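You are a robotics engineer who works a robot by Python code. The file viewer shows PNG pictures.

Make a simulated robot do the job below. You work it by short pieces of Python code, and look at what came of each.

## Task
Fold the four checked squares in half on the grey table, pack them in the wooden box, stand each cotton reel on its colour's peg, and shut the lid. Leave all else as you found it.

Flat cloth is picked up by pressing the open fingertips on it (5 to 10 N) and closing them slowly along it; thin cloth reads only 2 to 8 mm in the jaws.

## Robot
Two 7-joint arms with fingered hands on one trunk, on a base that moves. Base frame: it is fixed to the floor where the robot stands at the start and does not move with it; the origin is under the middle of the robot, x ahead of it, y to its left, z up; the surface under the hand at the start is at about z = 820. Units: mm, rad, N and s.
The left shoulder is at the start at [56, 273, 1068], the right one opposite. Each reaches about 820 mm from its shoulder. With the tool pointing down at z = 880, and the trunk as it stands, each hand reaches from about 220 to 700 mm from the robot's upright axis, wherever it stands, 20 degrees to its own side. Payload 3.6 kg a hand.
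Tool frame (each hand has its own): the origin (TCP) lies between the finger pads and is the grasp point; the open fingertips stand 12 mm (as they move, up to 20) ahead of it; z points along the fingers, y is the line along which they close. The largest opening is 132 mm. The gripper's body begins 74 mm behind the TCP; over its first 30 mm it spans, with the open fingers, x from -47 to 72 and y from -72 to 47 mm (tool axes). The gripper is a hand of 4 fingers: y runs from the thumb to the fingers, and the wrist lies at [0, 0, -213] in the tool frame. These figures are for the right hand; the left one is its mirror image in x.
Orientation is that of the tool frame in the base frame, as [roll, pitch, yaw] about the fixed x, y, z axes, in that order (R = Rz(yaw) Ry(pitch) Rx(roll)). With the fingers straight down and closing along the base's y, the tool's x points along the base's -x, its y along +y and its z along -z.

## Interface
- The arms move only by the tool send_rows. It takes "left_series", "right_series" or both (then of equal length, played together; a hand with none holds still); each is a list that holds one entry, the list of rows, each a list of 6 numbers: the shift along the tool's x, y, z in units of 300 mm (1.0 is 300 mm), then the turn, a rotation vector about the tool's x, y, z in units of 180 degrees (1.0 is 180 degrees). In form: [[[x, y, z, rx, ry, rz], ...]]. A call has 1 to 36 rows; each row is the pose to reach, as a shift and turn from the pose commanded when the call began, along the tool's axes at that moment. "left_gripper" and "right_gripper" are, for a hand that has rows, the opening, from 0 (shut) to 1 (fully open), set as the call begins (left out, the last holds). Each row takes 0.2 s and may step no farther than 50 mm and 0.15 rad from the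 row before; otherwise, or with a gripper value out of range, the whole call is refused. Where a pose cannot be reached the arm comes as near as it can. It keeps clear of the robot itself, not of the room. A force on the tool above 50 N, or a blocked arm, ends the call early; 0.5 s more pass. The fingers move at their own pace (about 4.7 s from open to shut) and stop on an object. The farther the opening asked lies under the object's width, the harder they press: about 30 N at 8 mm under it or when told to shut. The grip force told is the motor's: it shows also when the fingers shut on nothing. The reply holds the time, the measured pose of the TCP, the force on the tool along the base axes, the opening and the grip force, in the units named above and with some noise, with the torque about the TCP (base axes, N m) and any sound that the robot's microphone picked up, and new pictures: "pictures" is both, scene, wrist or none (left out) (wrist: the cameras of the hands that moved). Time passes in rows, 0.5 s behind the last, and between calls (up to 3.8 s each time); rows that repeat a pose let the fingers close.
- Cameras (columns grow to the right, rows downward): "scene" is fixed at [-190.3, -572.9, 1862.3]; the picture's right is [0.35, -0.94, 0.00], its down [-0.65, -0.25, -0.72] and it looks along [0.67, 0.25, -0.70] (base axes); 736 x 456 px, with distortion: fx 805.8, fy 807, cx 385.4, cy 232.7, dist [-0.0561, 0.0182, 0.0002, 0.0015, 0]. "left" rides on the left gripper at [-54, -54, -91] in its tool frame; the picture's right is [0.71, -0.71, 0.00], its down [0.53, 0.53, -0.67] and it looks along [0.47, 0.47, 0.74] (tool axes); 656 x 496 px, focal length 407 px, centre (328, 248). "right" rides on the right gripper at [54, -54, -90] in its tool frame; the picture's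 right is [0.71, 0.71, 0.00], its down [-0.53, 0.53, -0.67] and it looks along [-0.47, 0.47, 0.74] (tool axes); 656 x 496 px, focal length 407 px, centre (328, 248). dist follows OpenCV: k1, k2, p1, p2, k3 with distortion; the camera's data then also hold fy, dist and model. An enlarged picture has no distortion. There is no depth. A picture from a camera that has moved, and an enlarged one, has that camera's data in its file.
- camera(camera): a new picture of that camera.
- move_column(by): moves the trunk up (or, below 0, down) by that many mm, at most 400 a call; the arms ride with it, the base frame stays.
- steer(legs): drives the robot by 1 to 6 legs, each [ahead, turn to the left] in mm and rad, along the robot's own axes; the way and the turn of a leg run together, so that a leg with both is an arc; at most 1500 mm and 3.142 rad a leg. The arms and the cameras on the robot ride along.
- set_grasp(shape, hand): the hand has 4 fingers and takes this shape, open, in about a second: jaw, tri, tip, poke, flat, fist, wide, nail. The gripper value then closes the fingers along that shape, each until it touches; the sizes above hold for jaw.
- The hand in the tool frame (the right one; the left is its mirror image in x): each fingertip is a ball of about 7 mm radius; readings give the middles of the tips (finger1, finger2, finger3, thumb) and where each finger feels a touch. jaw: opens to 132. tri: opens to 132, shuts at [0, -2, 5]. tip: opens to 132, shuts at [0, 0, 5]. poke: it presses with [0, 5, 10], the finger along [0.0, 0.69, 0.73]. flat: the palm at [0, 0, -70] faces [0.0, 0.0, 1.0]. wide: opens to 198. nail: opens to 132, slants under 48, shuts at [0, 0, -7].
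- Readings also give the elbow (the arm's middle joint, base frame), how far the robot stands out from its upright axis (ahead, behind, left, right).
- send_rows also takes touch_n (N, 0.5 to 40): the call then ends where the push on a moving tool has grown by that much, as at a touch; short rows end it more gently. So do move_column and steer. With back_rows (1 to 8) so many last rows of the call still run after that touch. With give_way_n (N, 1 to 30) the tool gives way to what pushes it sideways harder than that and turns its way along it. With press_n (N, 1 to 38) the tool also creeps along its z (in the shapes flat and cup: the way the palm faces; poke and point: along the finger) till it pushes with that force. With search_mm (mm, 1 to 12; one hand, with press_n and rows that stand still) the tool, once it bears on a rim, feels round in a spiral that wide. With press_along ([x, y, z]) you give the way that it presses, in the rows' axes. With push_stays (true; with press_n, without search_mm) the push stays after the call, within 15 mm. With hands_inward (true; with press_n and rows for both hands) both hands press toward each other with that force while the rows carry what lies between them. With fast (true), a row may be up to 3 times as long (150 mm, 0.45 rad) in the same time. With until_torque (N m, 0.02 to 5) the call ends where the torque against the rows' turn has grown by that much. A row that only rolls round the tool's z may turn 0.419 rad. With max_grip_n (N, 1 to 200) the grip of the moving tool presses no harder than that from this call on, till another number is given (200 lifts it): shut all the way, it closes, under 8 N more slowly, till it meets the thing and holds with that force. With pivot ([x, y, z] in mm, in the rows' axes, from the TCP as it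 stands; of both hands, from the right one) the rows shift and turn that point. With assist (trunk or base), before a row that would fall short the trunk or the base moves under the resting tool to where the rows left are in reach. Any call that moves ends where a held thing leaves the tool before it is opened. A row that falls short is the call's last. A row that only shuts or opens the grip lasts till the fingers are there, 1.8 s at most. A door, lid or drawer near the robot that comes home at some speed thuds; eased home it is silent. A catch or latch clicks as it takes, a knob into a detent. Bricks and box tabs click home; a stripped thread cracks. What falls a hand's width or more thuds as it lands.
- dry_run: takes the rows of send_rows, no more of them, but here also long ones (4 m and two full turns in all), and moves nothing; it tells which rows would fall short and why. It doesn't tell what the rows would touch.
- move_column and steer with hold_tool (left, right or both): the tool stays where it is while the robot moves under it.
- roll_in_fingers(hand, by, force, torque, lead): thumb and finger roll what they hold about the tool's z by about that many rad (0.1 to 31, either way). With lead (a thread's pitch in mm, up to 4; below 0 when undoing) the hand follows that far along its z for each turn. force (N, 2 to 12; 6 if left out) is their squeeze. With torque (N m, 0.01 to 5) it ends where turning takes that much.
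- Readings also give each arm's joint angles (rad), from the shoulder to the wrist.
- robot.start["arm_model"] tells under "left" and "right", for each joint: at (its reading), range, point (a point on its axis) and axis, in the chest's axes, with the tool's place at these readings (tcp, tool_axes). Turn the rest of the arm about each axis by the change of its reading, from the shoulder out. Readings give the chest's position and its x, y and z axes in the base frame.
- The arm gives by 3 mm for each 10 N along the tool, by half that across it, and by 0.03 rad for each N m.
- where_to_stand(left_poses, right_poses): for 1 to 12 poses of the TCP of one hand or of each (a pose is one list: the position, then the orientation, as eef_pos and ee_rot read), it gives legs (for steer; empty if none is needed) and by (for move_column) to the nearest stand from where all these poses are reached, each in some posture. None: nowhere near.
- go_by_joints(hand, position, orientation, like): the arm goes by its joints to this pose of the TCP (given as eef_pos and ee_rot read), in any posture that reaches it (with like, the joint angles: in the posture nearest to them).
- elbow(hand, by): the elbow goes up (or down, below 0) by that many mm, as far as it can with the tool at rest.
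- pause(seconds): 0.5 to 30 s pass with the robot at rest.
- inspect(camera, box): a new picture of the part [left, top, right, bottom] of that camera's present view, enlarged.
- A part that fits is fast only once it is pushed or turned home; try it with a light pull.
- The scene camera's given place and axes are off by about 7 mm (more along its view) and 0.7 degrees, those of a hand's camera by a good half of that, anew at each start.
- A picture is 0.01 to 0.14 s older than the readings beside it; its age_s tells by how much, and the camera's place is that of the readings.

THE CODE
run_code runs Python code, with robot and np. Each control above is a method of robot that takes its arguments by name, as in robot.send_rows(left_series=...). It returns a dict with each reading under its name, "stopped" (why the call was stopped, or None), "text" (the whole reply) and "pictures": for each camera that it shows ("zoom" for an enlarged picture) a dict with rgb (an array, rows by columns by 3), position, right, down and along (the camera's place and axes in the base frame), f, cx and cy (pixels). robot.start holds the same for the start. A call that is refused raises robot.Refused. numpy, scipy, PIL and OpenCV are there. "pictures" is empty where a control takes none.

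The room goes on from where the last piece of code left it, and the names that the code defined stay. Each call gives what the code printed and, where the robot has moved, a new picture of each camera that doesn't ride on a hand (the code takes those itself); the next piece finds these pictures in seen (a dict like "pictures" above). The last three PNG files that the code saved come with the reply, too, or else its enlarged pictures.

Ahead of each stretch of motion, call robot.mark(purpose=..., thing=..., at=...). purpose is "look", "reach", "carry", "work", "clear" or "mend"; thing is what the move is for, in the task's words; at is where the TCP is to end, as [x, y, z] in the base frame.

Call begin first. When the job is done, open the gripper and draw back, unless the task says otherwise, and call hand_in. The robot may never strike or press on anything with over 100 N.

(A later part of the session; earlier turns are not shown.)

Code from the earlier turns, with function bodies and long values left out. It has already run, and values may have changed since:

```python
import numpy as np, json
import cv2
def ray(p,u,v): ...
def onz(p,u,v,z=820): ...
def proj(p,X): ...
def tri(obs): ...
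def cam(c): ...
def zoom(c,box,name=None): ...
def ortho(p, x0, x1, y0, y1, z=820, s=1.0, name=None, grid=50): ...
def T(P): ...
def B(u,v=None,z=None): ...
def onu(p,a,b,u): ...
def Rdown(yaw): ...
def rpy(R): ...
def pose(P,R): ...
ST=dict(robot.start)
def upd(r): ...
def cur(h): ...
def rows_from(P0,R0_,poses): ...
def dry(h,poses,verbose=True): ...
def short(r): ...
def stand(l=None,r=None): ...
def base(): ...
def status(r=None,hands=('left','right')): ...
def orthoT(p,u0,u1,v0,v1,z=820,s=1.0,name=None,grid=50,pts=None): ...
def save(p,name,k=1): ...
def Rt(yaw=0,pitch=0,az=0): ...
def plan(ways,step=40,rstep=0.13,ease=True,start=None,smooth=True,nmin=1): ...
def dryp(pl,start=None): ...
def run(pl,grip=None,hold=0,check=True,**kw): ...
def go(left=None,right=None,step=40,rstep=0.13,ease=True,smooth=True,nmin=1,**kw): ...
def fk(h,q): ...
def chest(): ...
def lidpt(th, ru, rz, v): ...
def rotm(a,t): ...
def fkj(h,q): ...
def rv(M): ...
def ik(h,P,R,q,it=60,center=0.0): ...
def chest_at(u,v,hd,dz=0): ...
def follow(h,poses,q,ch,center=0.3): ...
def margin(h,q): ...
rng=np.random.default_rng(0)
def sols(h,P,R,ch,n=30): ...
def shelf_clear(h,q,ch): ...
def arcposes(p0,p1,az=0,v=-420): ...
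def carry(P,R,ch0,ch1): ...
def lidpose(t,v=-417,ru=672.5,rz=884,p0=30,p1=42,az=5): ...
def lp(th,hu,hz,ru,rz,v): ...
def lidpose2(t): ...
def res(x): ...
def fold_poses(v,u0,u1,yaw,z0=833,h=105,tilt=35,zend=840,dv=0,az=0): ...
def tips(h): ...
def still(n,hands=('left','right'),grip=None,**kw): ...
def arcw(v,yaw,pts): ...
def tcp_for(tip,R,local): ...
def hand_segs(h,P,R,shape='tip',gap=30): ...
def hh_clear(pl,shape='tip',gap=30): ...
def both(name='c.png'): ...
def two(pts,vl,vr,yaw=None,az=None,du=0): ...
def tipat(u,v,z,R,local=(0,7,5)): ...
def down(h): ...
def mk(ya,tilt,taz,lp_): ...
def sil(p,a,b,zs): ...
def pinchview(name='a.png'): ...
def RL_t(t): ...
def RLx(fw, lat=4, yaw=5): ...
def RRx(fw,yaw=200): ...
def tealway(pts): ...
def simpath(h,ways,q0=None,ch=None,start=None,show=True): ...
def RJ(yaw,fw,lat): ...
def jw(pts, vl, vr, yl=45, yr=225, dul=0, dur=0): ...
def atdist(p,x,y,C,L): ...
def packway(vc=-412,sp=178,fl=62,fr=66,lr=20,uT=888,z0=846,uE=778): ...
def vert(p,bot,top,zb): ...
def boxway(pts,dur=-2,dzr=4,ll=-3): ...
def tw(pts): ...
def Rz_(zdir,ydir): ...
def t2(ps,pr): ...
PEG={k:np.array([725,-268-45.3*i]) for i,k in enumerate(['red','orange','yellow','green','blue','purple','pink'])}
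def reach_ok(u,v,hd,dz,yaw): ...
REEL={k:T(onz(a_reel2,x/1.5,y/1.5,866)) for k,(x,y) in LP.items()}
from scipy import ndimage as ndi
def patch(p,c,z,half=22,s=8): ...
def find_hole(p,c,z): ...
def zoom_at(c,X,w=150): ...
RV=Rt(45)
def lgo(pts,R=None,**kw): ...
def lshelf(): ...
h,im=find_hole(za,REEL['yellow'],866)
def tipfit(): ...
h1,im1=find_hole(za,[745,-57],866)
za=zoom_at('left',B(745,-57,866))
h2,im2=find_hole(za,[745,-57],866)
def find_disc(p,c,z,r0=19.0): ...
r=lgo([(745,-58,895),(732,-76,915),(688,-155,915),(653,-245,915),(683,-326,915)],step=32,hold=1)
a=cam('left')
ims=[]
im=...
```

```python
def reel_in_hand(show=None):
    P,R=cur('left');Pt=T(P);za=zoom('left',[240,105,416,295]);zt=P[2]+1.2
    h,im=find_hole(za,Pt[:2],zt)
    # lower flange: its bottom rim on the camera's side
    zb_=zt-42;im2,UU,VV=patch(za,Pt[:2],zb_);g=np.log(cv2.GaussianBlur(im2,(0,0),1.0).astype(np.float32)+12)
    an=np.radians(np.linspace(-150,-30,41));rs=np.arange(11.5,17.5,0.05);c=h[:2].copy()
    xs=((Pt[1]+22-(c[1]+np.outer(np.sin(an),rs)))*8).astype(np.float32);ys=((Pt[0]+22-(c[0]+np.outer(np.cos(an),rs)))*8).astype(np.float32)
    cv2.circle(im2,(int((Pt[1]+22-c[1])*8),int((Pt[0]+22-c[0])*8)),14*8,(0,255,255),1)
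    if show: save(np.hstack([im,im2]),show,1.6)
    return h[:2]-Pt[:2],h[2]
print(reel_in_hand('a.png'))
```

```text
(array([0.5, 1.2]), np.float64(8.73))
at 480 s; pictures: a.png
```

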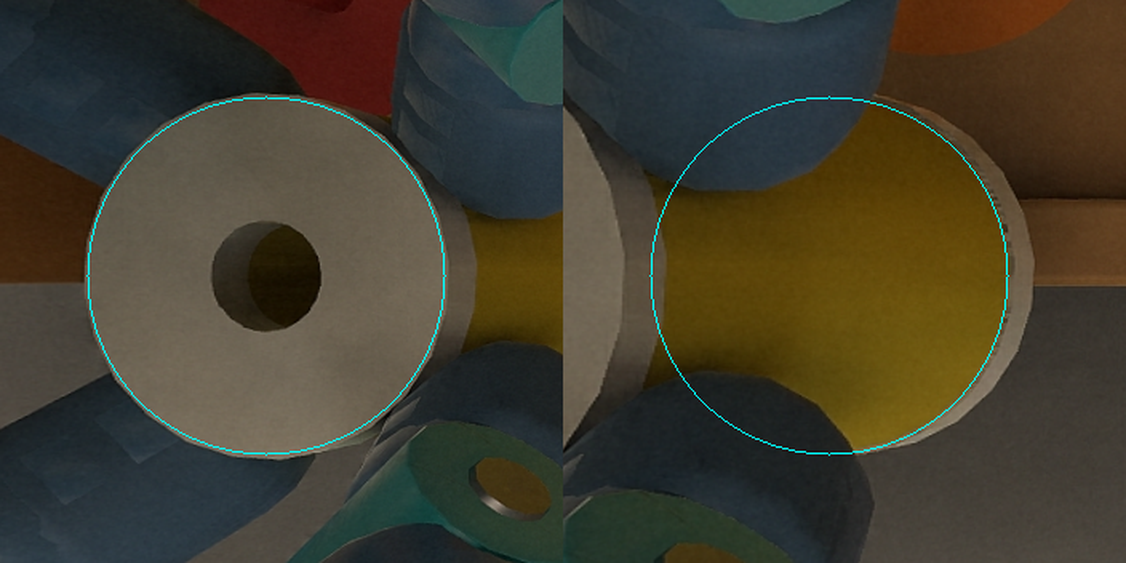

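```python
r=lgo([(712,-356,915),(723.4,-361.8,912)],step=18,hold=1);status(r,('left',))
r=lgo([(723.4,-361.8,880)],step=6,ease=False,touch_n=3);status(r,('left',));save(cam('left'),'c.png')
```

```text
left P [ 723.8 -362.1  912.4] z [-0.0, 0.0, -1.0] y [0.71, 0.7, 0.0] F [0.1 0.3 0.1] gap 26.6 grip 15.1 elbow [ 560.3 -122.9 1113.9] q [1.65, 1.52, -1.44, 1.52, -1.3, 1.59, -1.29]
base (array([  46.6, -389. ]), -41.7) t 481.9
  > left_touch: [[-13.7, 2.0, 4.4], [1.3, 14.7, 4.4], [14.1, -0.1, 4.0], [-0.8, -13.1, 4.1]]
STOPPED: stopped in row 6 (left hand): the force on the tool changed by as much as was asked; the commanded pose now lies on the row's line, as far along as the tool got
left P [ 723.8 -361.5  884.8] z [-0.0, 0.0, -1.0] y [0.7, 0.71, -0.0] F [-0.3  0.5  1.3] gap 26.6 grip 14.7 elbow [ 561.9 -120.4 1105. ] q [1.6, 1.52, -1.44, 1.54, -1.32, 1.52, -1.27]
base (array([  46.6, -389. ]), -41.7) t 483.9
  > left_touch: [[-14.3, 1.0, 3.5], [0.7, 15.1, 3.4], [14.0, -0.9, 3.8], [-0.9, -12.5, 4.2]]
at 484 s; pictures: scene, c.png
```

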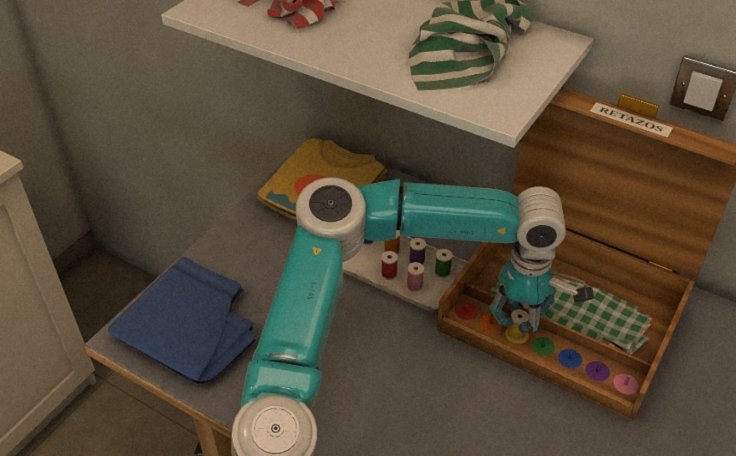

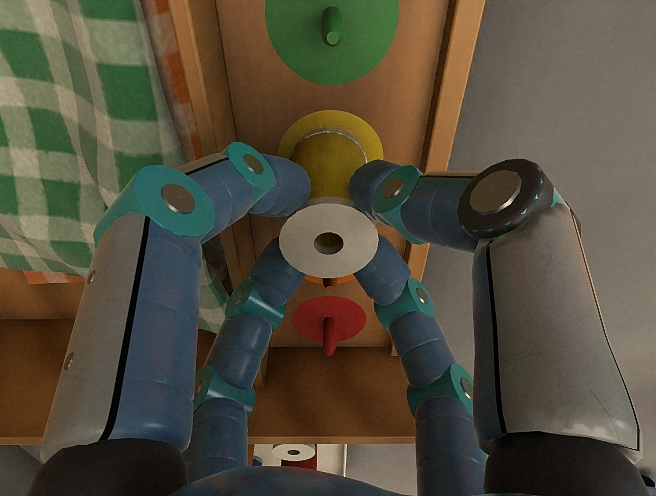

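```python
a=cam('left');ZF=843.8
for k,c in(('green',(723.5,-409)),('red',(724,-271))):
    zz=zoom_at('left',B(c[0],c[1],ZF),200);print(k,find_disc(zz,np.array(c,float),ZF)[0])
print('wall',vert(a,(345,347),(346,436),ZF),'outer top',T(onz(a,346,444,895)))
def release_to(pts,zs=4):
    P=T(cur('left')[0])
    r=lgo([(P[0],P[1],P[2]+0.5)],nmin=3,ease=False,grip=40)
    return lgo([(P[0],P[1],P[2]+22)]+pts,step=34,grip=44,hold=1)
robot.mark(purpose='clear',thing='yellow cotton reel',at=B(724,-362,915).tolist())
P=T(cur('left')[0]);r=lgo([(P[0],P[1],P[2]+0.5)],nmin=3,ease=False,grip=40);status(r,('left',))
robot.mark(purpose='reach',thing='red cotton reel',at=B(746,-109,865).tolist())
r=lgo([(P[0],P[1],906),(720,-330,918),(722,-240,920),(738,-150,908),(746,-109,893)],step=34,grip=44,hold=1);status(r,('left',));print(lshelf())
za=zoom_at('left',B(746,-109,866));h,im=find_hole(za,[746,-109],866.5);print(h);save(cam('left'),'c.png');save(zoom('scene',[430,270,680,430]),'b.png',1.3)
```

```text
green [ 723.5 -408.3   18.4   75. ]
red [ 723.3 -270.6   19.   115. ]
wall (array([ 714.3, -247. ,  843.8]), np.float64(48.5), np.float64(2.315070717324577)) outer top [ 715.3 -244.6  895. ]
left P [ 723.5 -361.4  885.3] z [0.0, -0.0, -1.0] y [0.71, 0.7, -0.0] F [0.1 0.5 0.3] gap 40.3 grip 0.1 elbow [ 561.4 -118.5 1106.1] q [1.6, 1.52, -1.44, 1.55, -1.32, 1.52, -1.28]
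base (array([  46.6, -389. ]), -41.7) t 484.9
left P [ 745.1 -108.8  893.3] z [0.0, 0.01, -1.0] y [0.7, 0.71, 0.01] F [0.2 0.2 0.1] gap 43.7 grip 0.0 elbow [ 475.2   -2.3 1123. ] q [1.42, 2.0, -1.48, 1.45, -1.23, 1.48, -1.88]
base (array([  46.6, -389. ]), -41.7) t 487.4
47
[ 745.3 -109.8    8.5]
at 487 s; pictures: scene, c.png, b.png
```

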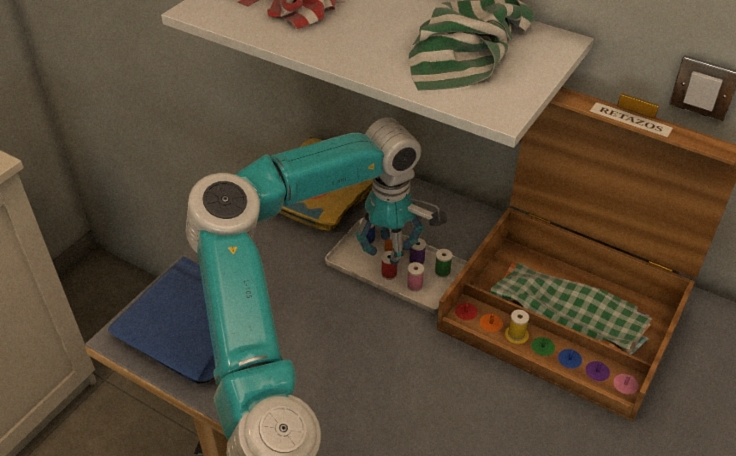

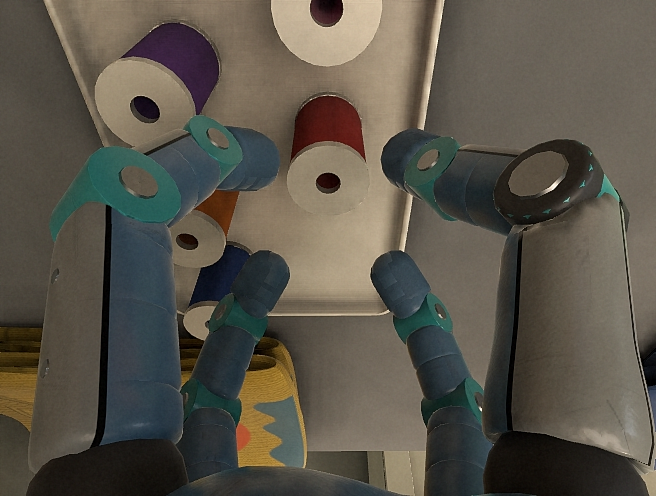

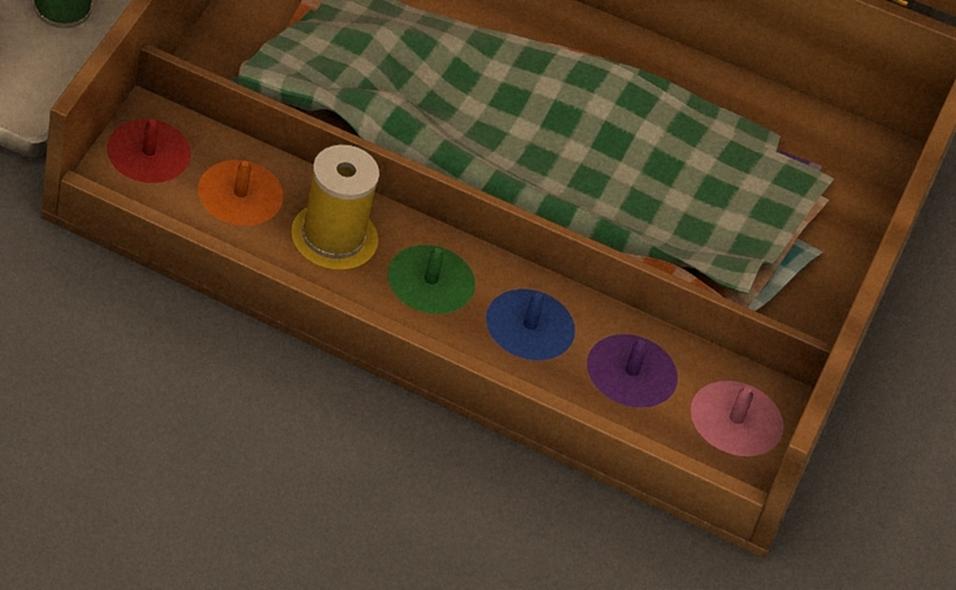

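```python
def grab(h,z=865.5):
    r=lgo([(h[0],h[1]-0.5,880),(h[0],h[1]-0.5,z)],step=14,grip=40)
    r=still(4,hands=('left',),grip=15,max_grip_n=15);print('grip',ST['left_finger_gap'],ST['left_grip_force'],tipfit(),T(cur('left')[0]))
    assert 23<ST['left_finger_gap']<30
grab(h,866.5)
robot.mark(purpose='carry',thing='red cotton reel',at=B(723.3,-270.6,892).tolist())
r=lgo([(745,-110,897),(730,-122,916),(685,-175,916),(654,-238,916),(668,-272,917),(700,-274,917)],step=30,hold=1);status(r,('left',));print(tipfit(),lshelf())
print(reel_in_hand('a.png'));a=cam('left');save(a,'c.png')
for k,c in(('orange',(723.5,-317)),):
    zz=zoom_at('left',B(c[0],c[1],ZF),220);print(k,find_disc(zz,np.array(c,float),ZF)[0])
```

```text
grip 24.3 14.5 [ 0.4  1.3 35.5 35.   4.4] [ 745.5 -110.9  866.3]
left P [ 700.7 -274.3  918.1] z [-0.0, -0.0, -1.0] y [0.7, 0.71, -0.0] F [-0.3  0.5 -0.1] gap 24.7 grip 15.2 elbow [ 519.4  -48.  1117.9] q [1.54, 1.79, -1.34, 1.71, -1.28, 1.59, -1.36]
base (array([  46.6, -389. ]), -41.7) t 492.7
  > left_touch: [[-12.5, 1.0, 3.8], [1.7, 15.3, 4.4], [14.7, -1.1, 4.2], [-0.9, -13.1, 4.4]]
[ 0.1  0.3 34.9 35.1  3.6] 24
(array([-0. , -0.1]), np.float64(8.58))
orange [ 723.8 -316.9   19.    72. ]
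at 493 s; pictures: scene, a.png, c.png
```

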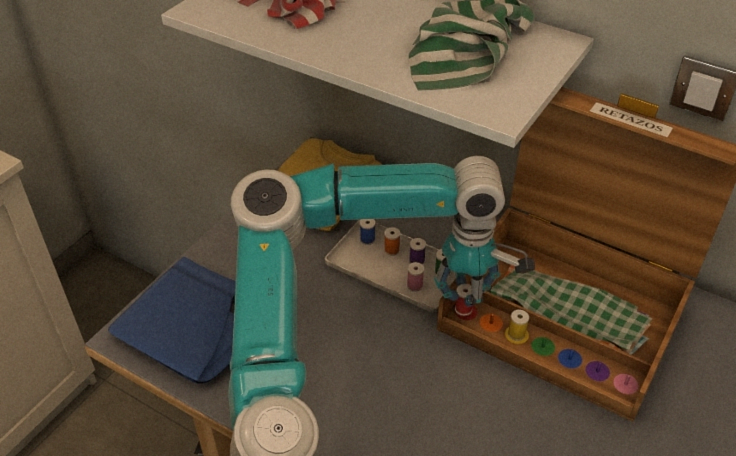

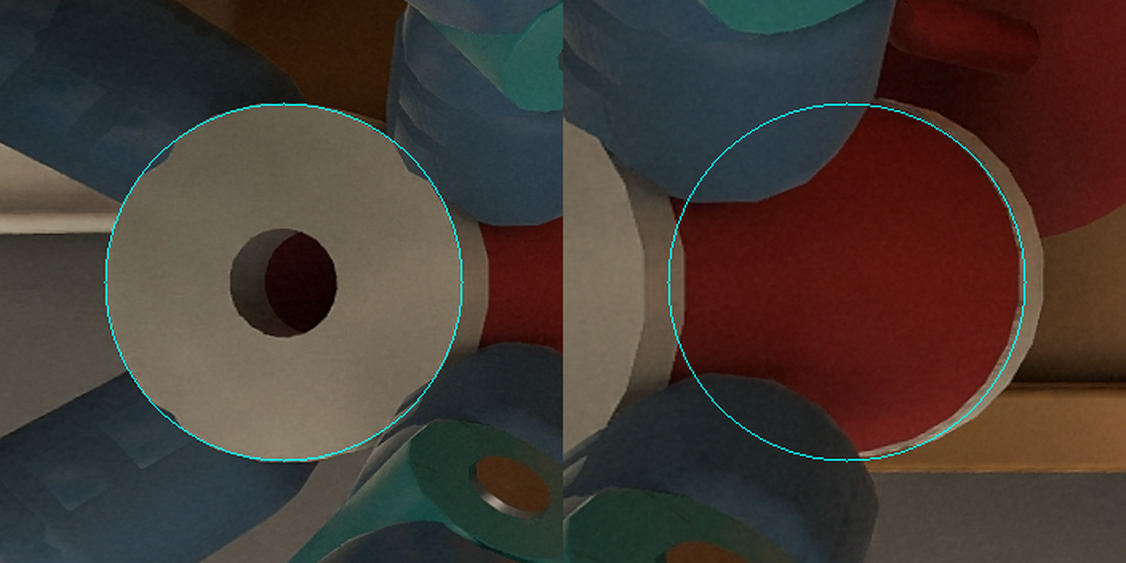

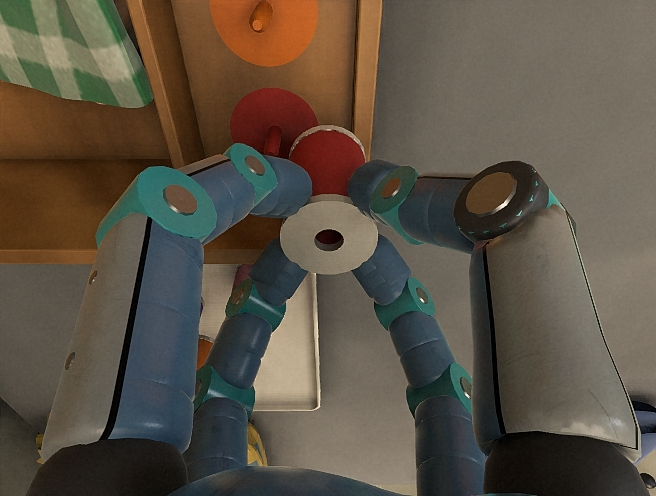

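```python
r=lgo([(723.3,-269.4,913)],step=12,hold=1)
r=lgo([(723.3,-269.4,892)],step=6,ease=False,touch_n=3);status(r,('left',));save(cam('left'),'c.png');save(zoom('scene',[430,270,530,340]),'b.png')
```

```text
STOPPED: stopped in row 4 (left hand): the force on the tool changed by as much as was asked; the commanded pose now lies on the row's line, as far along as the tool got
left P [ 723.4 -270.   894.1] z [-0.0, -0.0, -1.0] y [0.71, 0.7, -0.0] F [-0.1 -0.6  0.6] gap 25.1 grip 14.6 elbow [ 527.6  -55.7 1110.9] q [1.48, 1.75, -1.36, 1.63, -1.3, 1.54, -1.43]
base (array([  46.6, -389. ]), -41.7) t 495.6
  > left_touch: [[-12.8, 1.1, 3.8], [1.4, 15.2, 4.8], [15.3, -1.3, 3.6], [-0.5, -13.0, 3.9]]
at 496 s; pictures: scene, c.png, b.png
```

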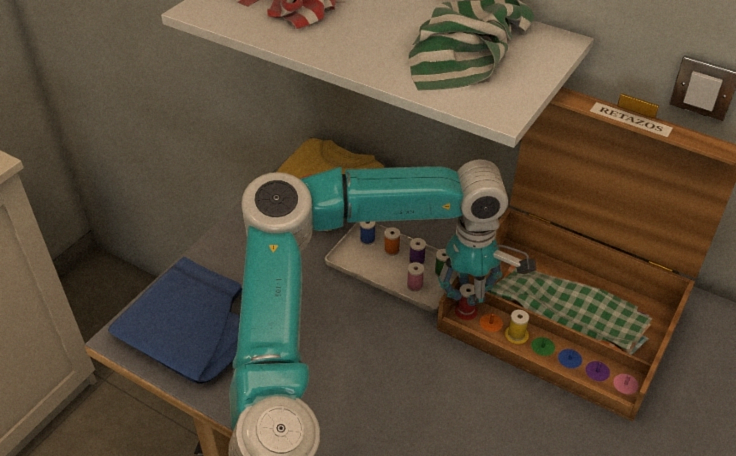

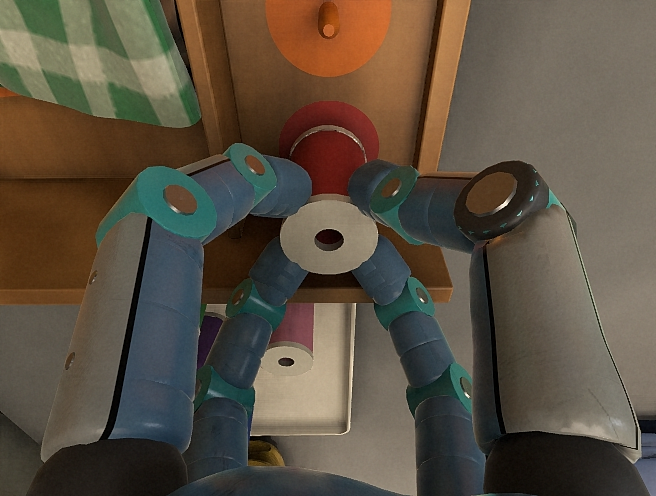

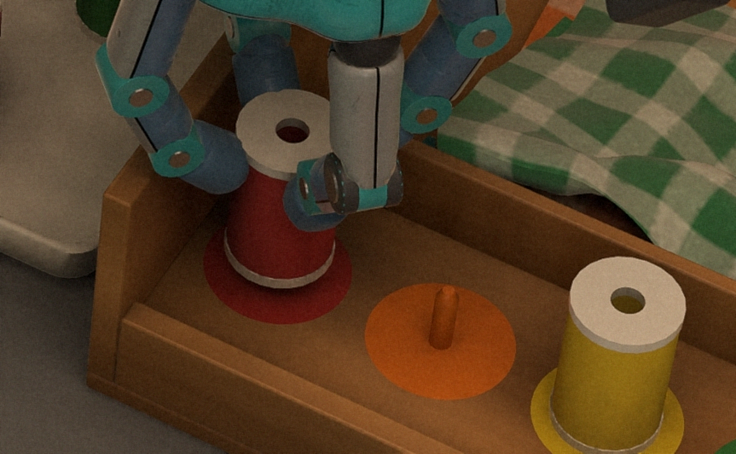

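```python
robot.mark(purpose='clear',thing='red cotton reel',at=B(723.4,-271,915).tolist())
r=lgo([(723.4,-270.5,898)],nmin=3,ease=False,grip=33,hold=1);status(r,('left',));save(cam('left'),'c.png');save(zoom('scene',[430,270,530,340]),'b.png')
```

```text
left P [ 723.3 -269.6  898.4] z [0.01, 0.01, -1.0] y [0.7, 0.71, 0.01] F [-0.  -0.3  0.6] gap 31.9 grip 0.0 elbow [ 526.8  -55.9 1111.2] q [1.49, 1.76, -1.36, 1.63, -1.31, 1.55, -1.42]
base (array([  46.6, -389. ]), -41.7) t 496.9
  > left_touch: [-, [4.7, 28.5, 6.4], [29.7, 3.4, 5.7], -]
at 497 s; pictures: scene, c.png, b.png
```

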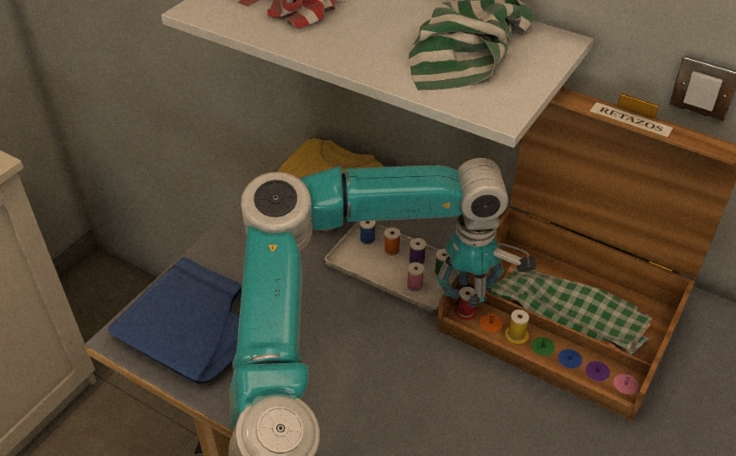

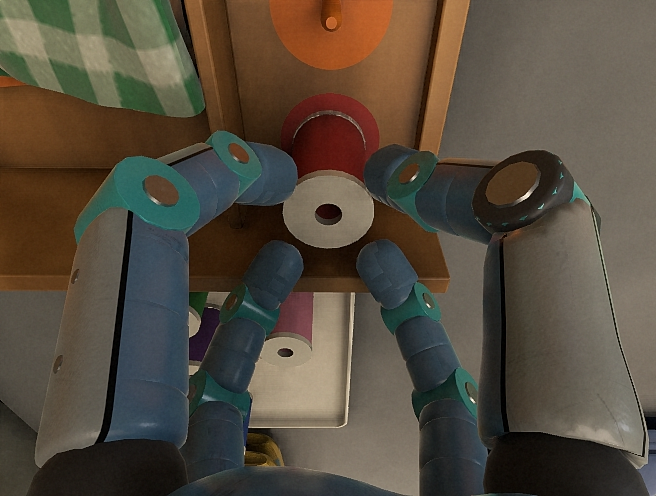

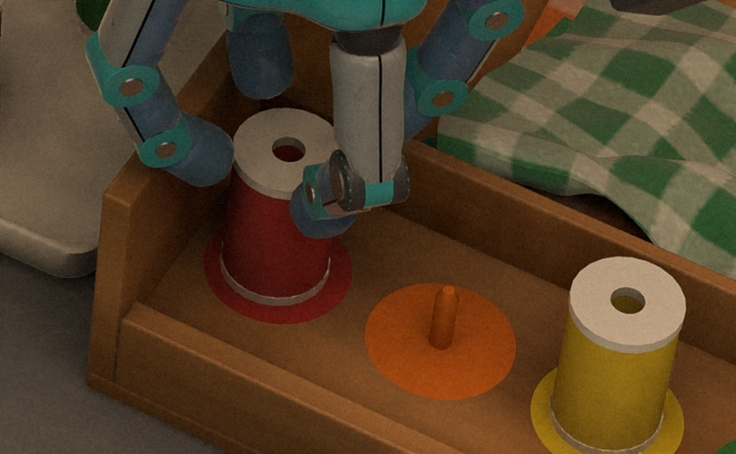

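```python
robot.mark(purpose='reach',thing='pink cotton reel',at=B(746,-161.5,866).tolist())
r=lgo([(723.5,-270,914),(730,-235,920),(742,-185,912),(746,-161.5,892)],step=26,grip=44,hold=1);status(r,('left',));print(lshelf())
za=zoom_at('left',B(746,-161.5,866));h,im=find_hole(za,[746,-161.5],866.5);print(h)
assert np.hypot(h[0]-746,h[1]+161.5)<4
grab(h,867)
robot.mark(purpose='carry',thing='pink cotton reel',at=B(723.5,-546,895).tolist())
r=lgo([(h[0],h[1],895),(728,-166,914),(680,-195,916),(654,-255,916),(658,-400,916),(684,-512,916)],step=36,hold=1);status(r,('left',));print(tipfit(),lshelf())
print(reel_in_hand('a.png'));a=cam('left');save(a,'c.png')
for k,c in(('purple',(723.5,-500)),('pink',(723.5,-546))):
    zz=zoom_at('left',B(c[0],c[1],ZF),220);print(k,find_disc(zz,np.array(c,float),ZF)[0],find_disc(a,np.array(c,float),ZF)[0])
```

```text
left P [ 746.4 -161.3  890.6] z [0.0, -0.01, -1.0] y [0.71, 0.71, -0.0] F [-0.   0.7  0.2] gap 44.5 grip 0.1 elbow [ 493.1  -17.3 1117.9] q [1.38, 1.92, -1.39, 1.5, -1.25, 1.49, -1.75]
base (array([  46.6, -389. ]), -41.7) t 498.9
50
[ 745.8 -161.8    8.5]
grip 24.7 10.6 [ 0.1  0.7 34.8 34.8  4.8] [ 745.7 -162.4  867.4]
left P [ 684.4 -512.7  916.6] z [0.01, -0.0, -1.0] y [0.71, 0.71, 0.0] F [-0.1  0.7 -0.2] gap 24.7 grip 10.5 elbow [ 583.3 -241.6 1095.1] q [1.66, 1.12, -1.29, 1.35, -1.39, 1.67, -1.04]
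base (array([  46.6, -389. ]), -41.7) t 504.7
  > left_touch: [[-13.8, 0.3, 4.9], [1.1, 14.3, 5.3], [14.4, -1.0, 5.2], [-0.5, -12.2, 5.2]]
[ 0.1  0.7 34.8 34.8  4.8] 82
(array([-0.2, -1.8]), np.float64(8.33))
purple [ 723.6 -500.8   19.    76. ] [ 723.7 -500.9   19.    77. ]
pink [ 723.6 -546.9   19.1   88. ] [ 723.8 -547.1   19.1   86. ]
at 505 s; pictures: scene, a.png, c.png
```

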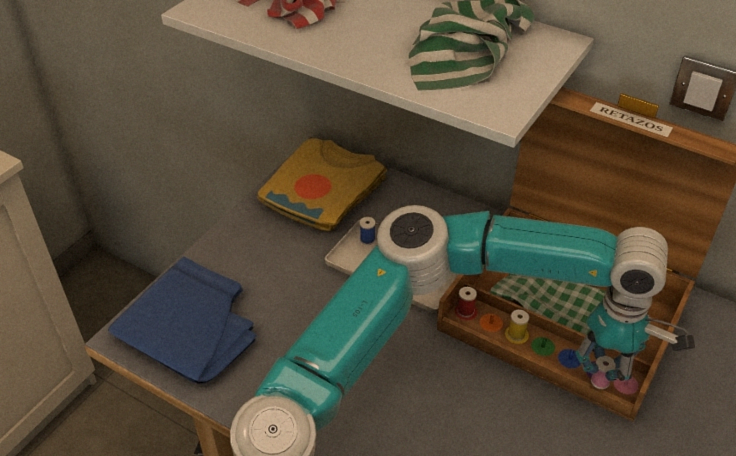

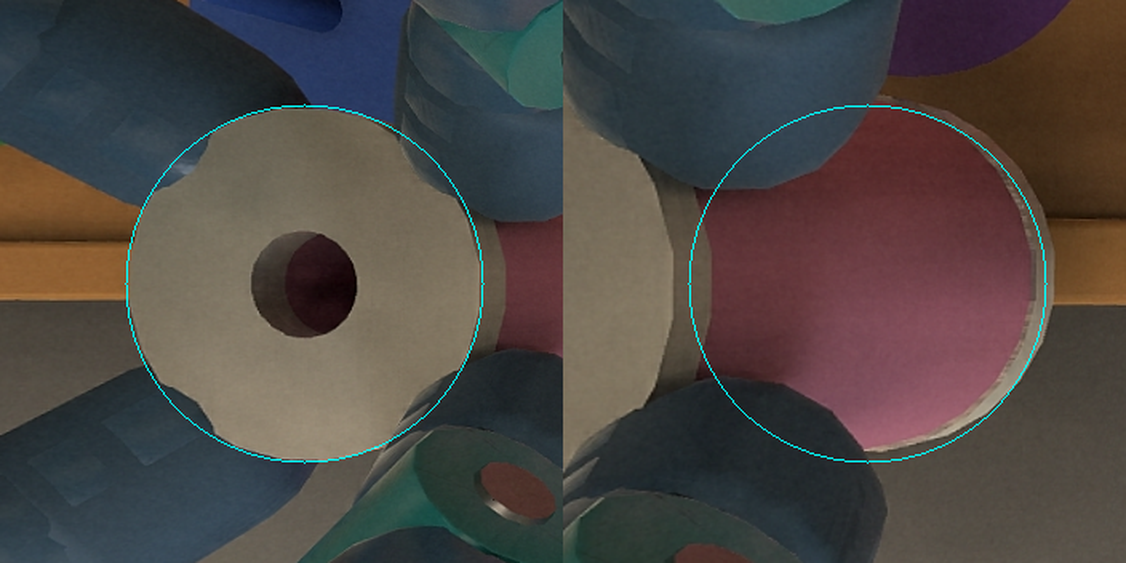

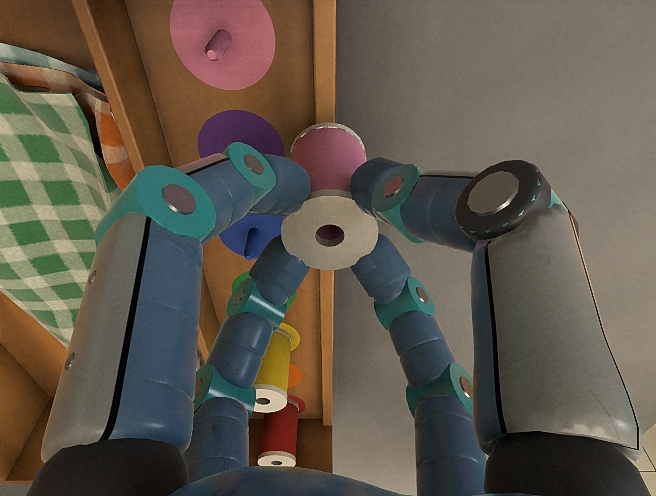

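```python
r=lgo([(712,-541,916),(723.4,-545.8,914)],step=18,hold=1)
r=lgo([(723.4,-545.8,896)],step=6,ease=False,touch_n=3);status(r,('left',));save(cam('left'),'c.png');save(zoom('scene',[580,340,680,420]),'b.png')
```

```text
left P [ 723.  -545.7  895.6] z [0.0, 0.0, -1.0] y [0.7, 0.71, 0.0] F [ 0.2  0.8 -0.1] gap 24.7 grip 10.8 elbow [ 578.7 -295.3 1079.9] q [1.66, 0.95, -1.31, 1.02, -1.44, 1.66, -1.2]
base (array([  46.6, -389. ]), -41.7) t 507.1
  > left_touch: [[-12.8, 0.6, 4.9], [1.3, 13.9, 5.7], [13.5, -1.2, 4.1], [-1.0, -13.1, 5.3]]
at 507 s; pictures: scene, c.png, b.png
```

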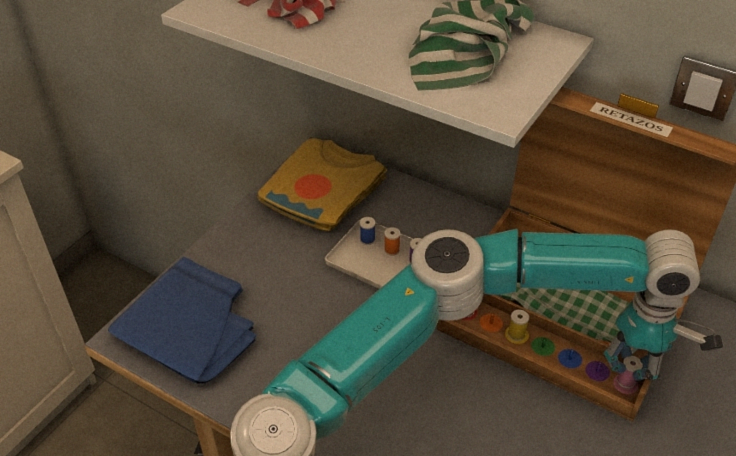

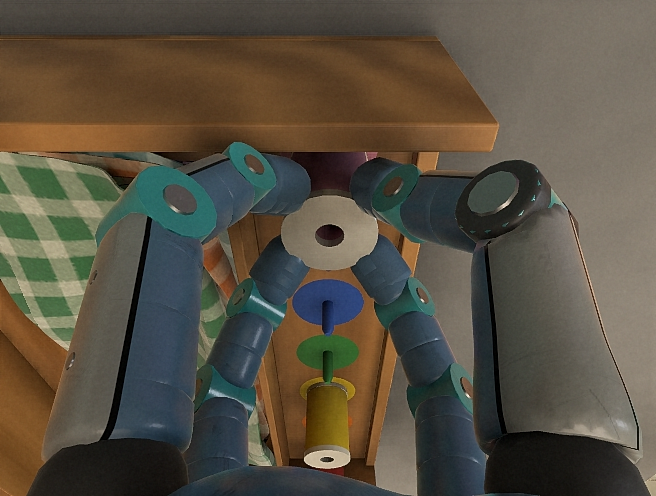

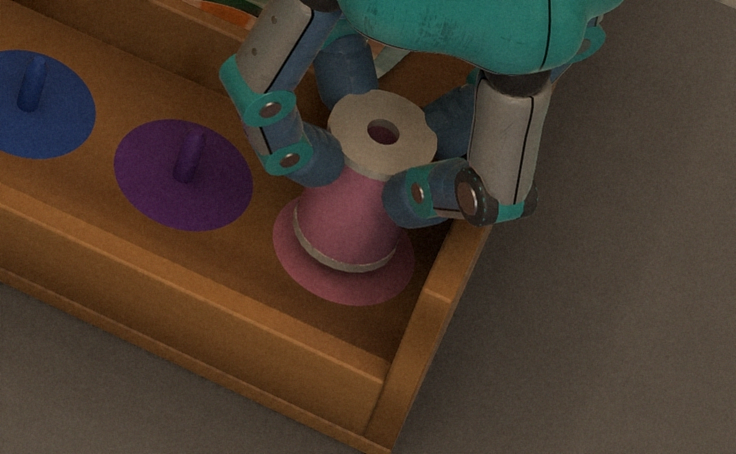

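```python
robot.mark(purpose='clear',thing='pink cotton reel',at=B(723.4,-545,915).tolist())
r=lgo([(723.2,-545.5,899)],nmin=3,ease=False,grip=33,hold=1);status(r,('left',));save(zoom('scene',[580,340,680,420]),'a.png')
robot.mark(purpose='reach',thing='green cotton reel',at=B(800,-187,866).tolist())
W=[(723,-544,914),(722,-500,920),(728,-340,920),(760,-240,918),(792,-195,906),(800,-186.5,892)]
q,o=simpath('left',[(B(*p),RV) for p in W],show=False);print([round(x[2]) for x in o])
r=lgo(W,step=36,grip=42,hold=1);status(r,('left',));print(lshelf())
za=zoom_at('left',B(800,-187,866));h,im=find_hole(za,[800,-187],866.5);print(h);save(cam('left'),'c.png');save(zoom('scene',[430,270,680,430]),'b.png',1.3)
```

```text
left P [ 723.7 -545.   898.8] z [0.0, 0.0, -1.0] y [0.7, 0.71, 0.0] F [ 0.2  0.3 -0.2] gap 33.1 grip 0.1 elbow [ 578.9 -295.3 1082. ] q [1.67, 0.95, -1.31, 1.01, -1.44, 1.67, -1.2]
base (array([  46.6, -389. ]), -41.7) t 508.4
[89, 60, 24, 24, 30, 51]
left P [ 801.5 -186.7  891.5] z [-0.0, -0.0, -1.0] y [0.71, 0.7, -0.0] F [ 0.1  0.5 -0.6] gap 42.9 grip 0.0 elbow [ 538.7  -65.9 1095. ] q [1.35, 1.7, -1.29, 1.18, -1.32, 1.59, -1.83]
base (array([  46.5, -389. ]), -41.7) t 511.3
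51
[ 800.1 -187.5    8.5]
at 511 s; pictures: scene, a.png, c.png, b.png
```

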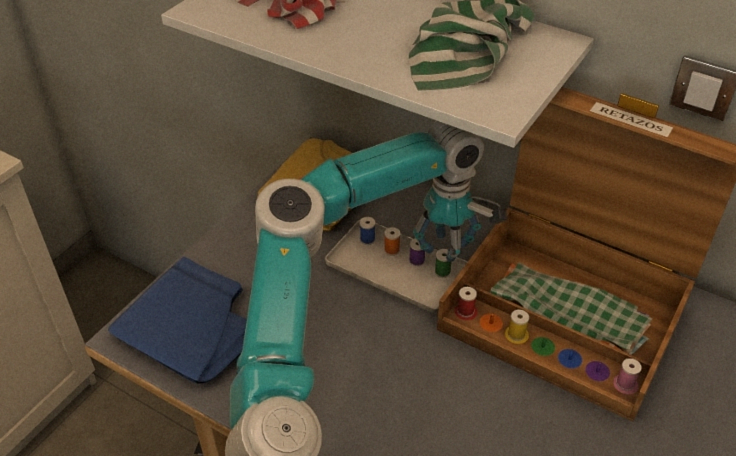

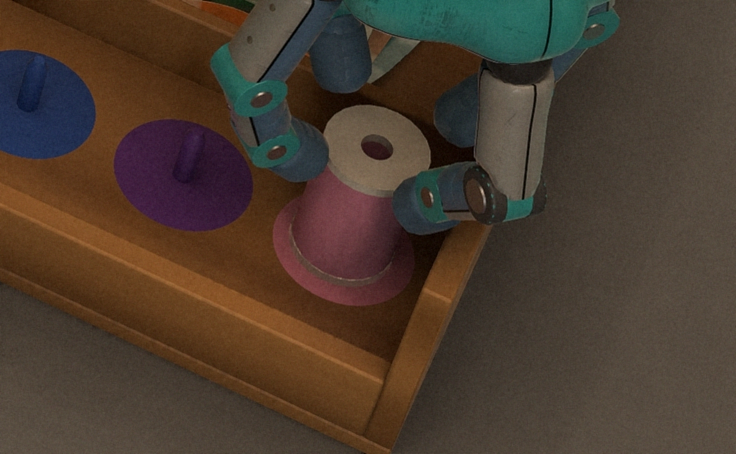

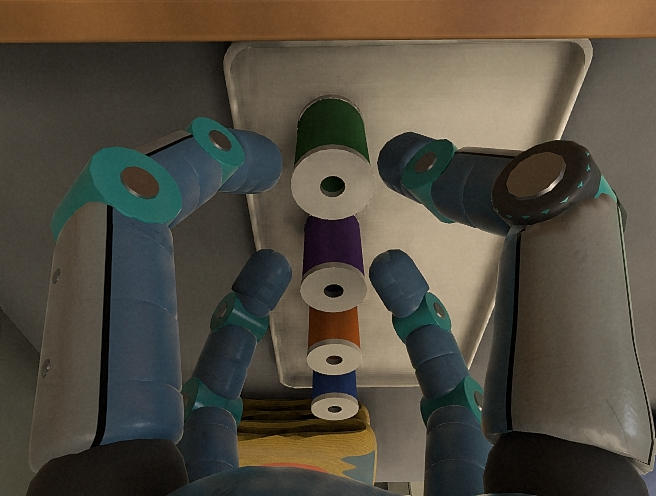

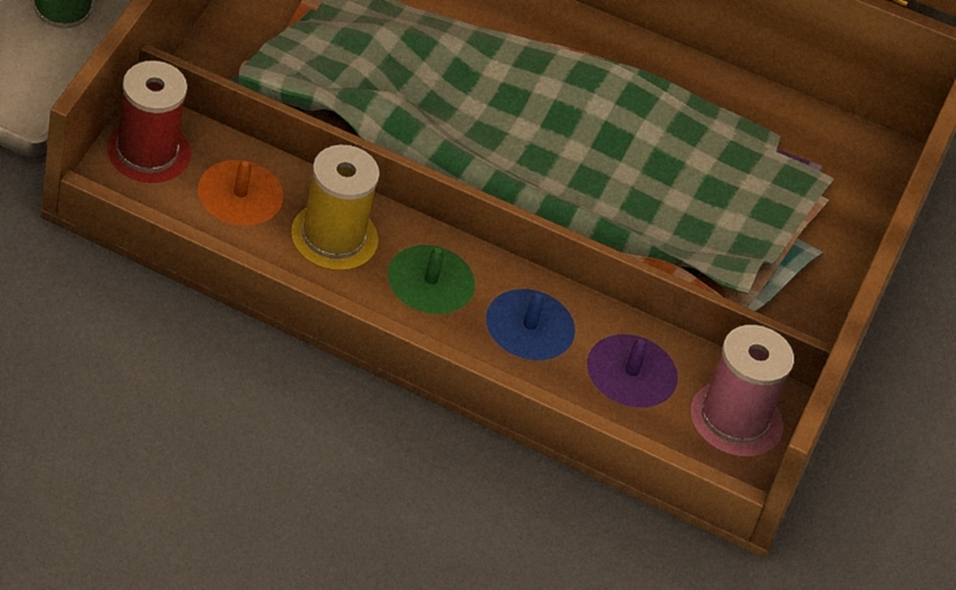

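```python
a=cam('left')
for k in('purple','orange','blue'):
    zz=zoom_at('left',B(REEL[k][0],REEL[k][1],866),150);hh,_=find_hole(zz,REEL[k],866.5);print(k,hh);REEL[k]=np.r_[hh[:2],866]
PEGV=dict(red=-270.6,orange=-316.8,yellow=-363.0,green=-408.8,blue=-454.8,purple=-500.8,pink=-547)
def carry_reel(k,h):
    v=PEGV[k]+1.0;robot.mark(purpose='carry',thing=k+' cotton reel',at=B(723.5,v,885).tolist())
    W=[(h[0],h[1],882),(h[0]-25,h[1]-3,900),(700,min(h[1]-25,(h[1]-190)/2),912),(656,-222,915)]
    W+= [(654,-275,915),(684,v+3,915)] if v>-340 else [(654,-280,915),(662,v+50,915),(690,v+7,915)]
    W+=[(723.5,v,913)]
    r=lgo(W,step=34,hold=1);status(r,('left',));print(tipfit(),lshelf());o=reel_in_hand('a.png');print(o);return o
def seat(k,du=0,dv=0):
    v=PEGV[k]+1.0+dv;r=lgo([(723.5+du,v,881)],step=6,ease=False,touch_n=3);status(r,('left',));save(cam('left'),'c.png');return T(cur('left')[0])[2]
grab(h,865);o=carry_reel('green',h)
if abs(o[0][0])<1.3 and abs(o[0][1]-0.5)<2: print('z',seat('green'))
```

```text
purple [ 799.5 -135.8    8.6]
orange [799.  -84.1   8.5]
blue [798.5 -32.5   8.4]
grip 25.8 14.4 [-0.2 -0.1 33.5 34.4  4.3] [ 800.4 -188.6  864.8]
left P [ 724.5 -407.7  913.8] z [-0.0, 0.0, -1.0] y [0.7, 0.71, -0.0] F [0.4 0.3 0.1] gap 25.8 grip 15.1 elbow [ 577.5 -161.5 1091.9] q [1.55, 1.37, -1.23, 1.42, -1.38, 1.68, -1.22]
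base (array([  46.6, -389. ]), -41.7) t 516.8
  > left_touch: [[-12.6, 0.8, 3.7], [2.0, 14.5, 4.3], [12.7, -0.6, 4.5], [-1.4, -13.2, 4.2]]
[-0.2 -0.1 33.5 34.4  4.3] 44
(array([0.1, 0.4]), np.float64(8.7))
STOPPED: stopped in row 6 (left hand): the force on the tool changed by as much as was asked; the commanded pose now lies on the row's line, as far along as the tool got
left P [ 723.3 -408.   885.3] z [-0.0, -0.0, -1.0] y [0.7, 0.71, -0.0] F [ 0.3  0.7 -0.2] gap 25.8 grip 15.4 elbow [ 577.7 -156.1 1086.1] q [1.51, 1.38, -1.27, 1.46, -1.38, 1.6, -1.21]
base (array([  46.5, -389. ]), -41.7) t 518.9
  > left_touch: [[-13.8, 1.5, 2.9], [1.0, 13.8, 3.6], [13.2, -0.9, 3.7], [-1.2, -12.9, 4.1]]
z 885.3
at 519 s; pictures: scene, a.png, c.png
```

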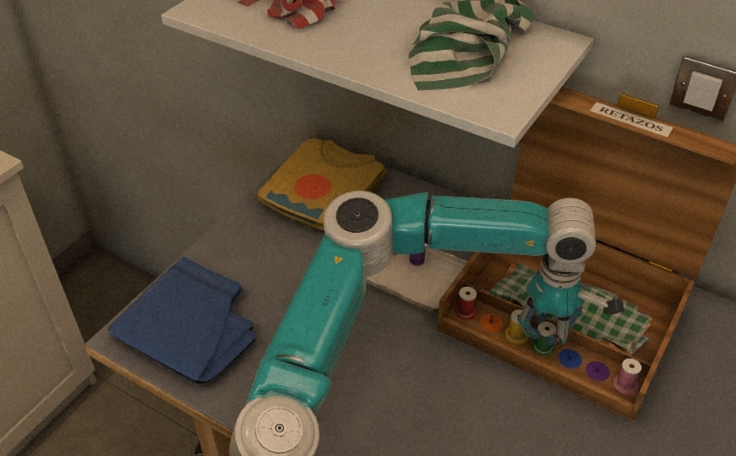

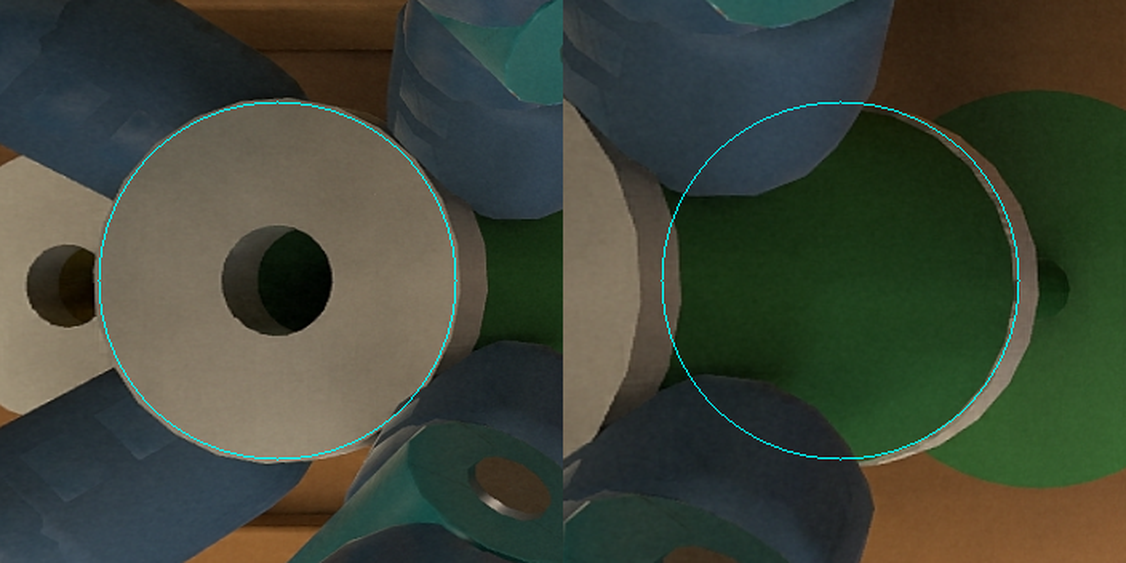

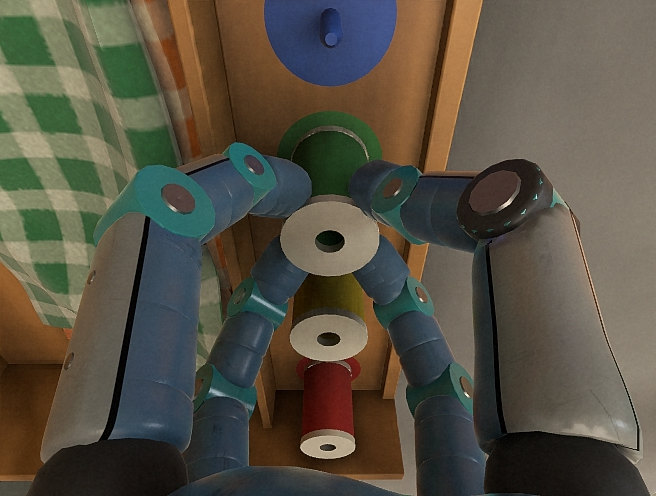

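```python
P,R=cur('left'); print(T(P))
p=cam('left'); save(p['rgb'],'l.png',1)
p2=cam('scene'); save(p2['rgb'],'s.png',1)
```

```text
[ 723.3 -408.   885.3]
at 519 s; pictures: l.png, s.png
```

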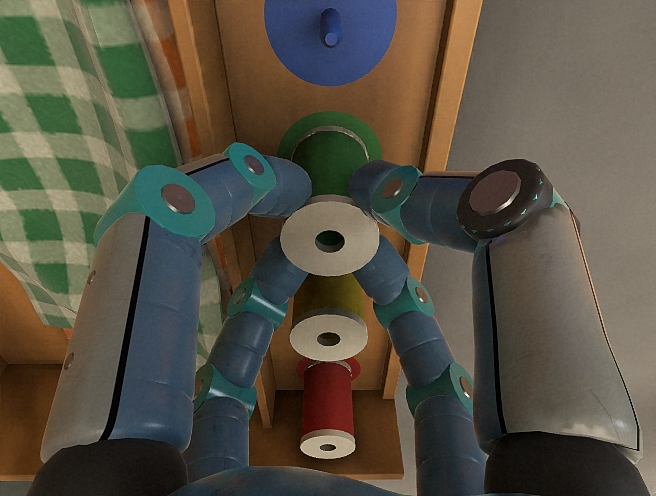

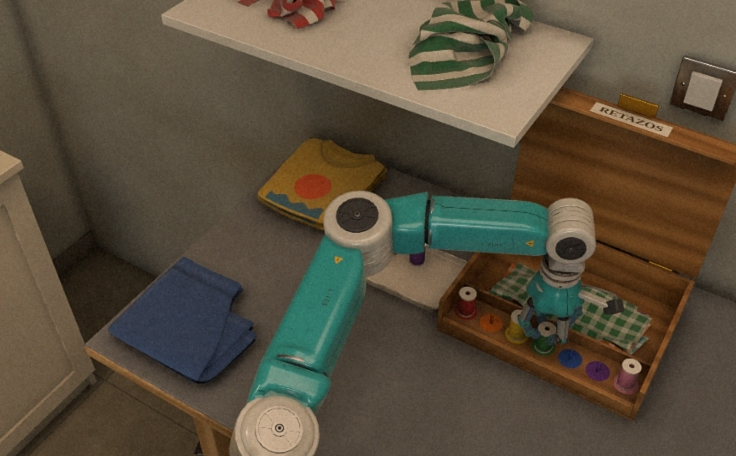

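```python
def release_and_next(k):
    P=T(cur('left')[0]); c=REEL[k]
    robot.mark(purpose='clear',thing='cotton reel on its peg',at=B(P[0],P[1],P[2]+0.5).tolist())
    r=lgo([(P[0],P[1],P[2]+0.5)],nmin=3,ease=False,grip=40); status(r,('left',))
    robot.mark(purpose='reach',thing=k+' cotton reel',at=B(c[0],c[1],892).tolist())
    W=[(P[0],P[1],906),(P[0]+1,P[1]+8,917)]
    if P[1]<-370: W+=[(728,-340,920)]
    W+=[(760,-240,918),(c[0]-12,c[1]-40,908),(c[0],c[1],892)]
    r=lgo(W,step=34,grip=42,hold=1); status(r,('left',)); print(lshelf())
    h,im=find_hole(zoom_at('left',B(c[0],c[1],866)),list(c),866.5); print(h); save(im,'h.png',1); save(cam('left'),'l.png',1)
    return h
print(REEL)
h=release_and_next('purple')
```

```text
{'green': array([ 799.6, -188.3,  866. ]), 'purple': array([ 799.5, -135.8,  866. ]), 'orange': array([799. , -84.1, 866. ]), 'blue': array([798.5, -32.5, 866. ]), 'pink': array([ 745.5, -163.2,  866. ]), 'red': array([ 744.8, -111.4,  866. ]), 'yellow': array([744.5, -59.7, 866. ])}
left P [ 723.3 -408.6  885.2] z [-0.0, -0.0, -1.0] y [0.71, 0.7, -0.0] F [0.1 0.3 0. ] gap 39.9 grip 0.2 elbow [ 578.  -157.3 1085.9] q [1.51, 1.38, -1.27, 1.46, -1.39, 1.6, -1.22]
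base (array([  46.6, -389. ]), -41.7) t 520.0
left P [ 799.6 -134.2  894.3] z [0.0, 0.0, -1.0] y [0.7, 0.71, 0.01] F [-0.4  0.1  0.4] gap 41.8 grip 0.1 elbow [ 522.9  -45.3 1101. ] q [1.28, 1.78, -1.26, 1.15, -1.29, 1.57, -1.94]
base (array([  46.5, -389. ]), -41.7) t 522.6
48
[ 799.7 -135.5    8.5]
at 523 s; pictures: scene, h.png, l.png
```

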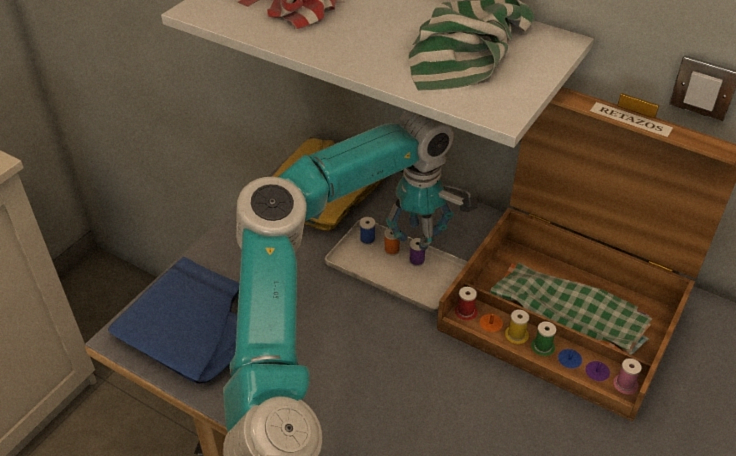

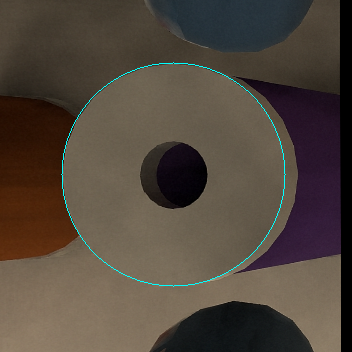

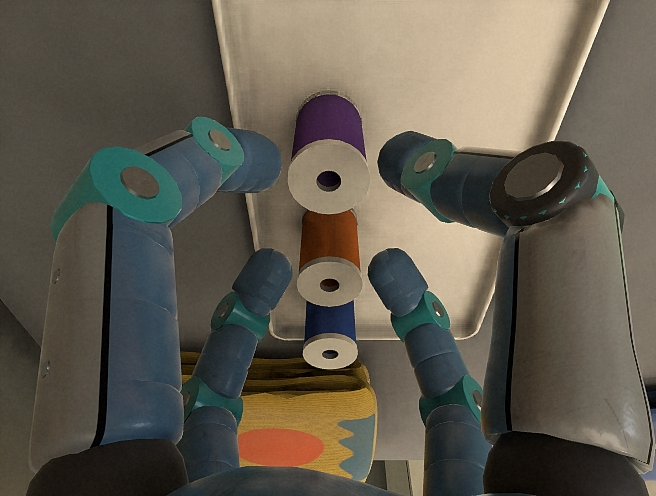

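```python
robot.mark(purpose='reach',thing='purple cotton reel',at=B(h[0],h[1]-0.5,865).tolist())
grab(h,865)
o=carry_reel('purple',h)
save(cam('left'),'l.png',1)
```

```text
grip 25.5 14.7 [ 0.   0.2 34.  33.5  3.9] [ 799.7 -136.6  864.5]
left P [ 723.1 -500.4  913.5] z [0.01, 0.0, -1.0] y [0.71, 0.71, 0.01] F [-0.1  0.6  0.1] gap 25.5 grip 14.9 elbow [ 585.4 -247.8 1084. ] q [1.61, 1.09, -1.22, 1.19, -1.46, 1.71, -1.18]
base (array([  46.5, -389. ]), -41.7) t 529.3
  > left_touch: [[-12.8, 1.2, 4.1], [0.9, 13.5, 4.4], [13.3, -1.3, 3.0], [-0.4, -13.3, 4.0]]
[ 0.   0.2 34.  33.5  3.9] 77
(array([-0. ,  0.6]), np.float64(8.6))
at 529 s; pictures: scene, a.png, l.png
```

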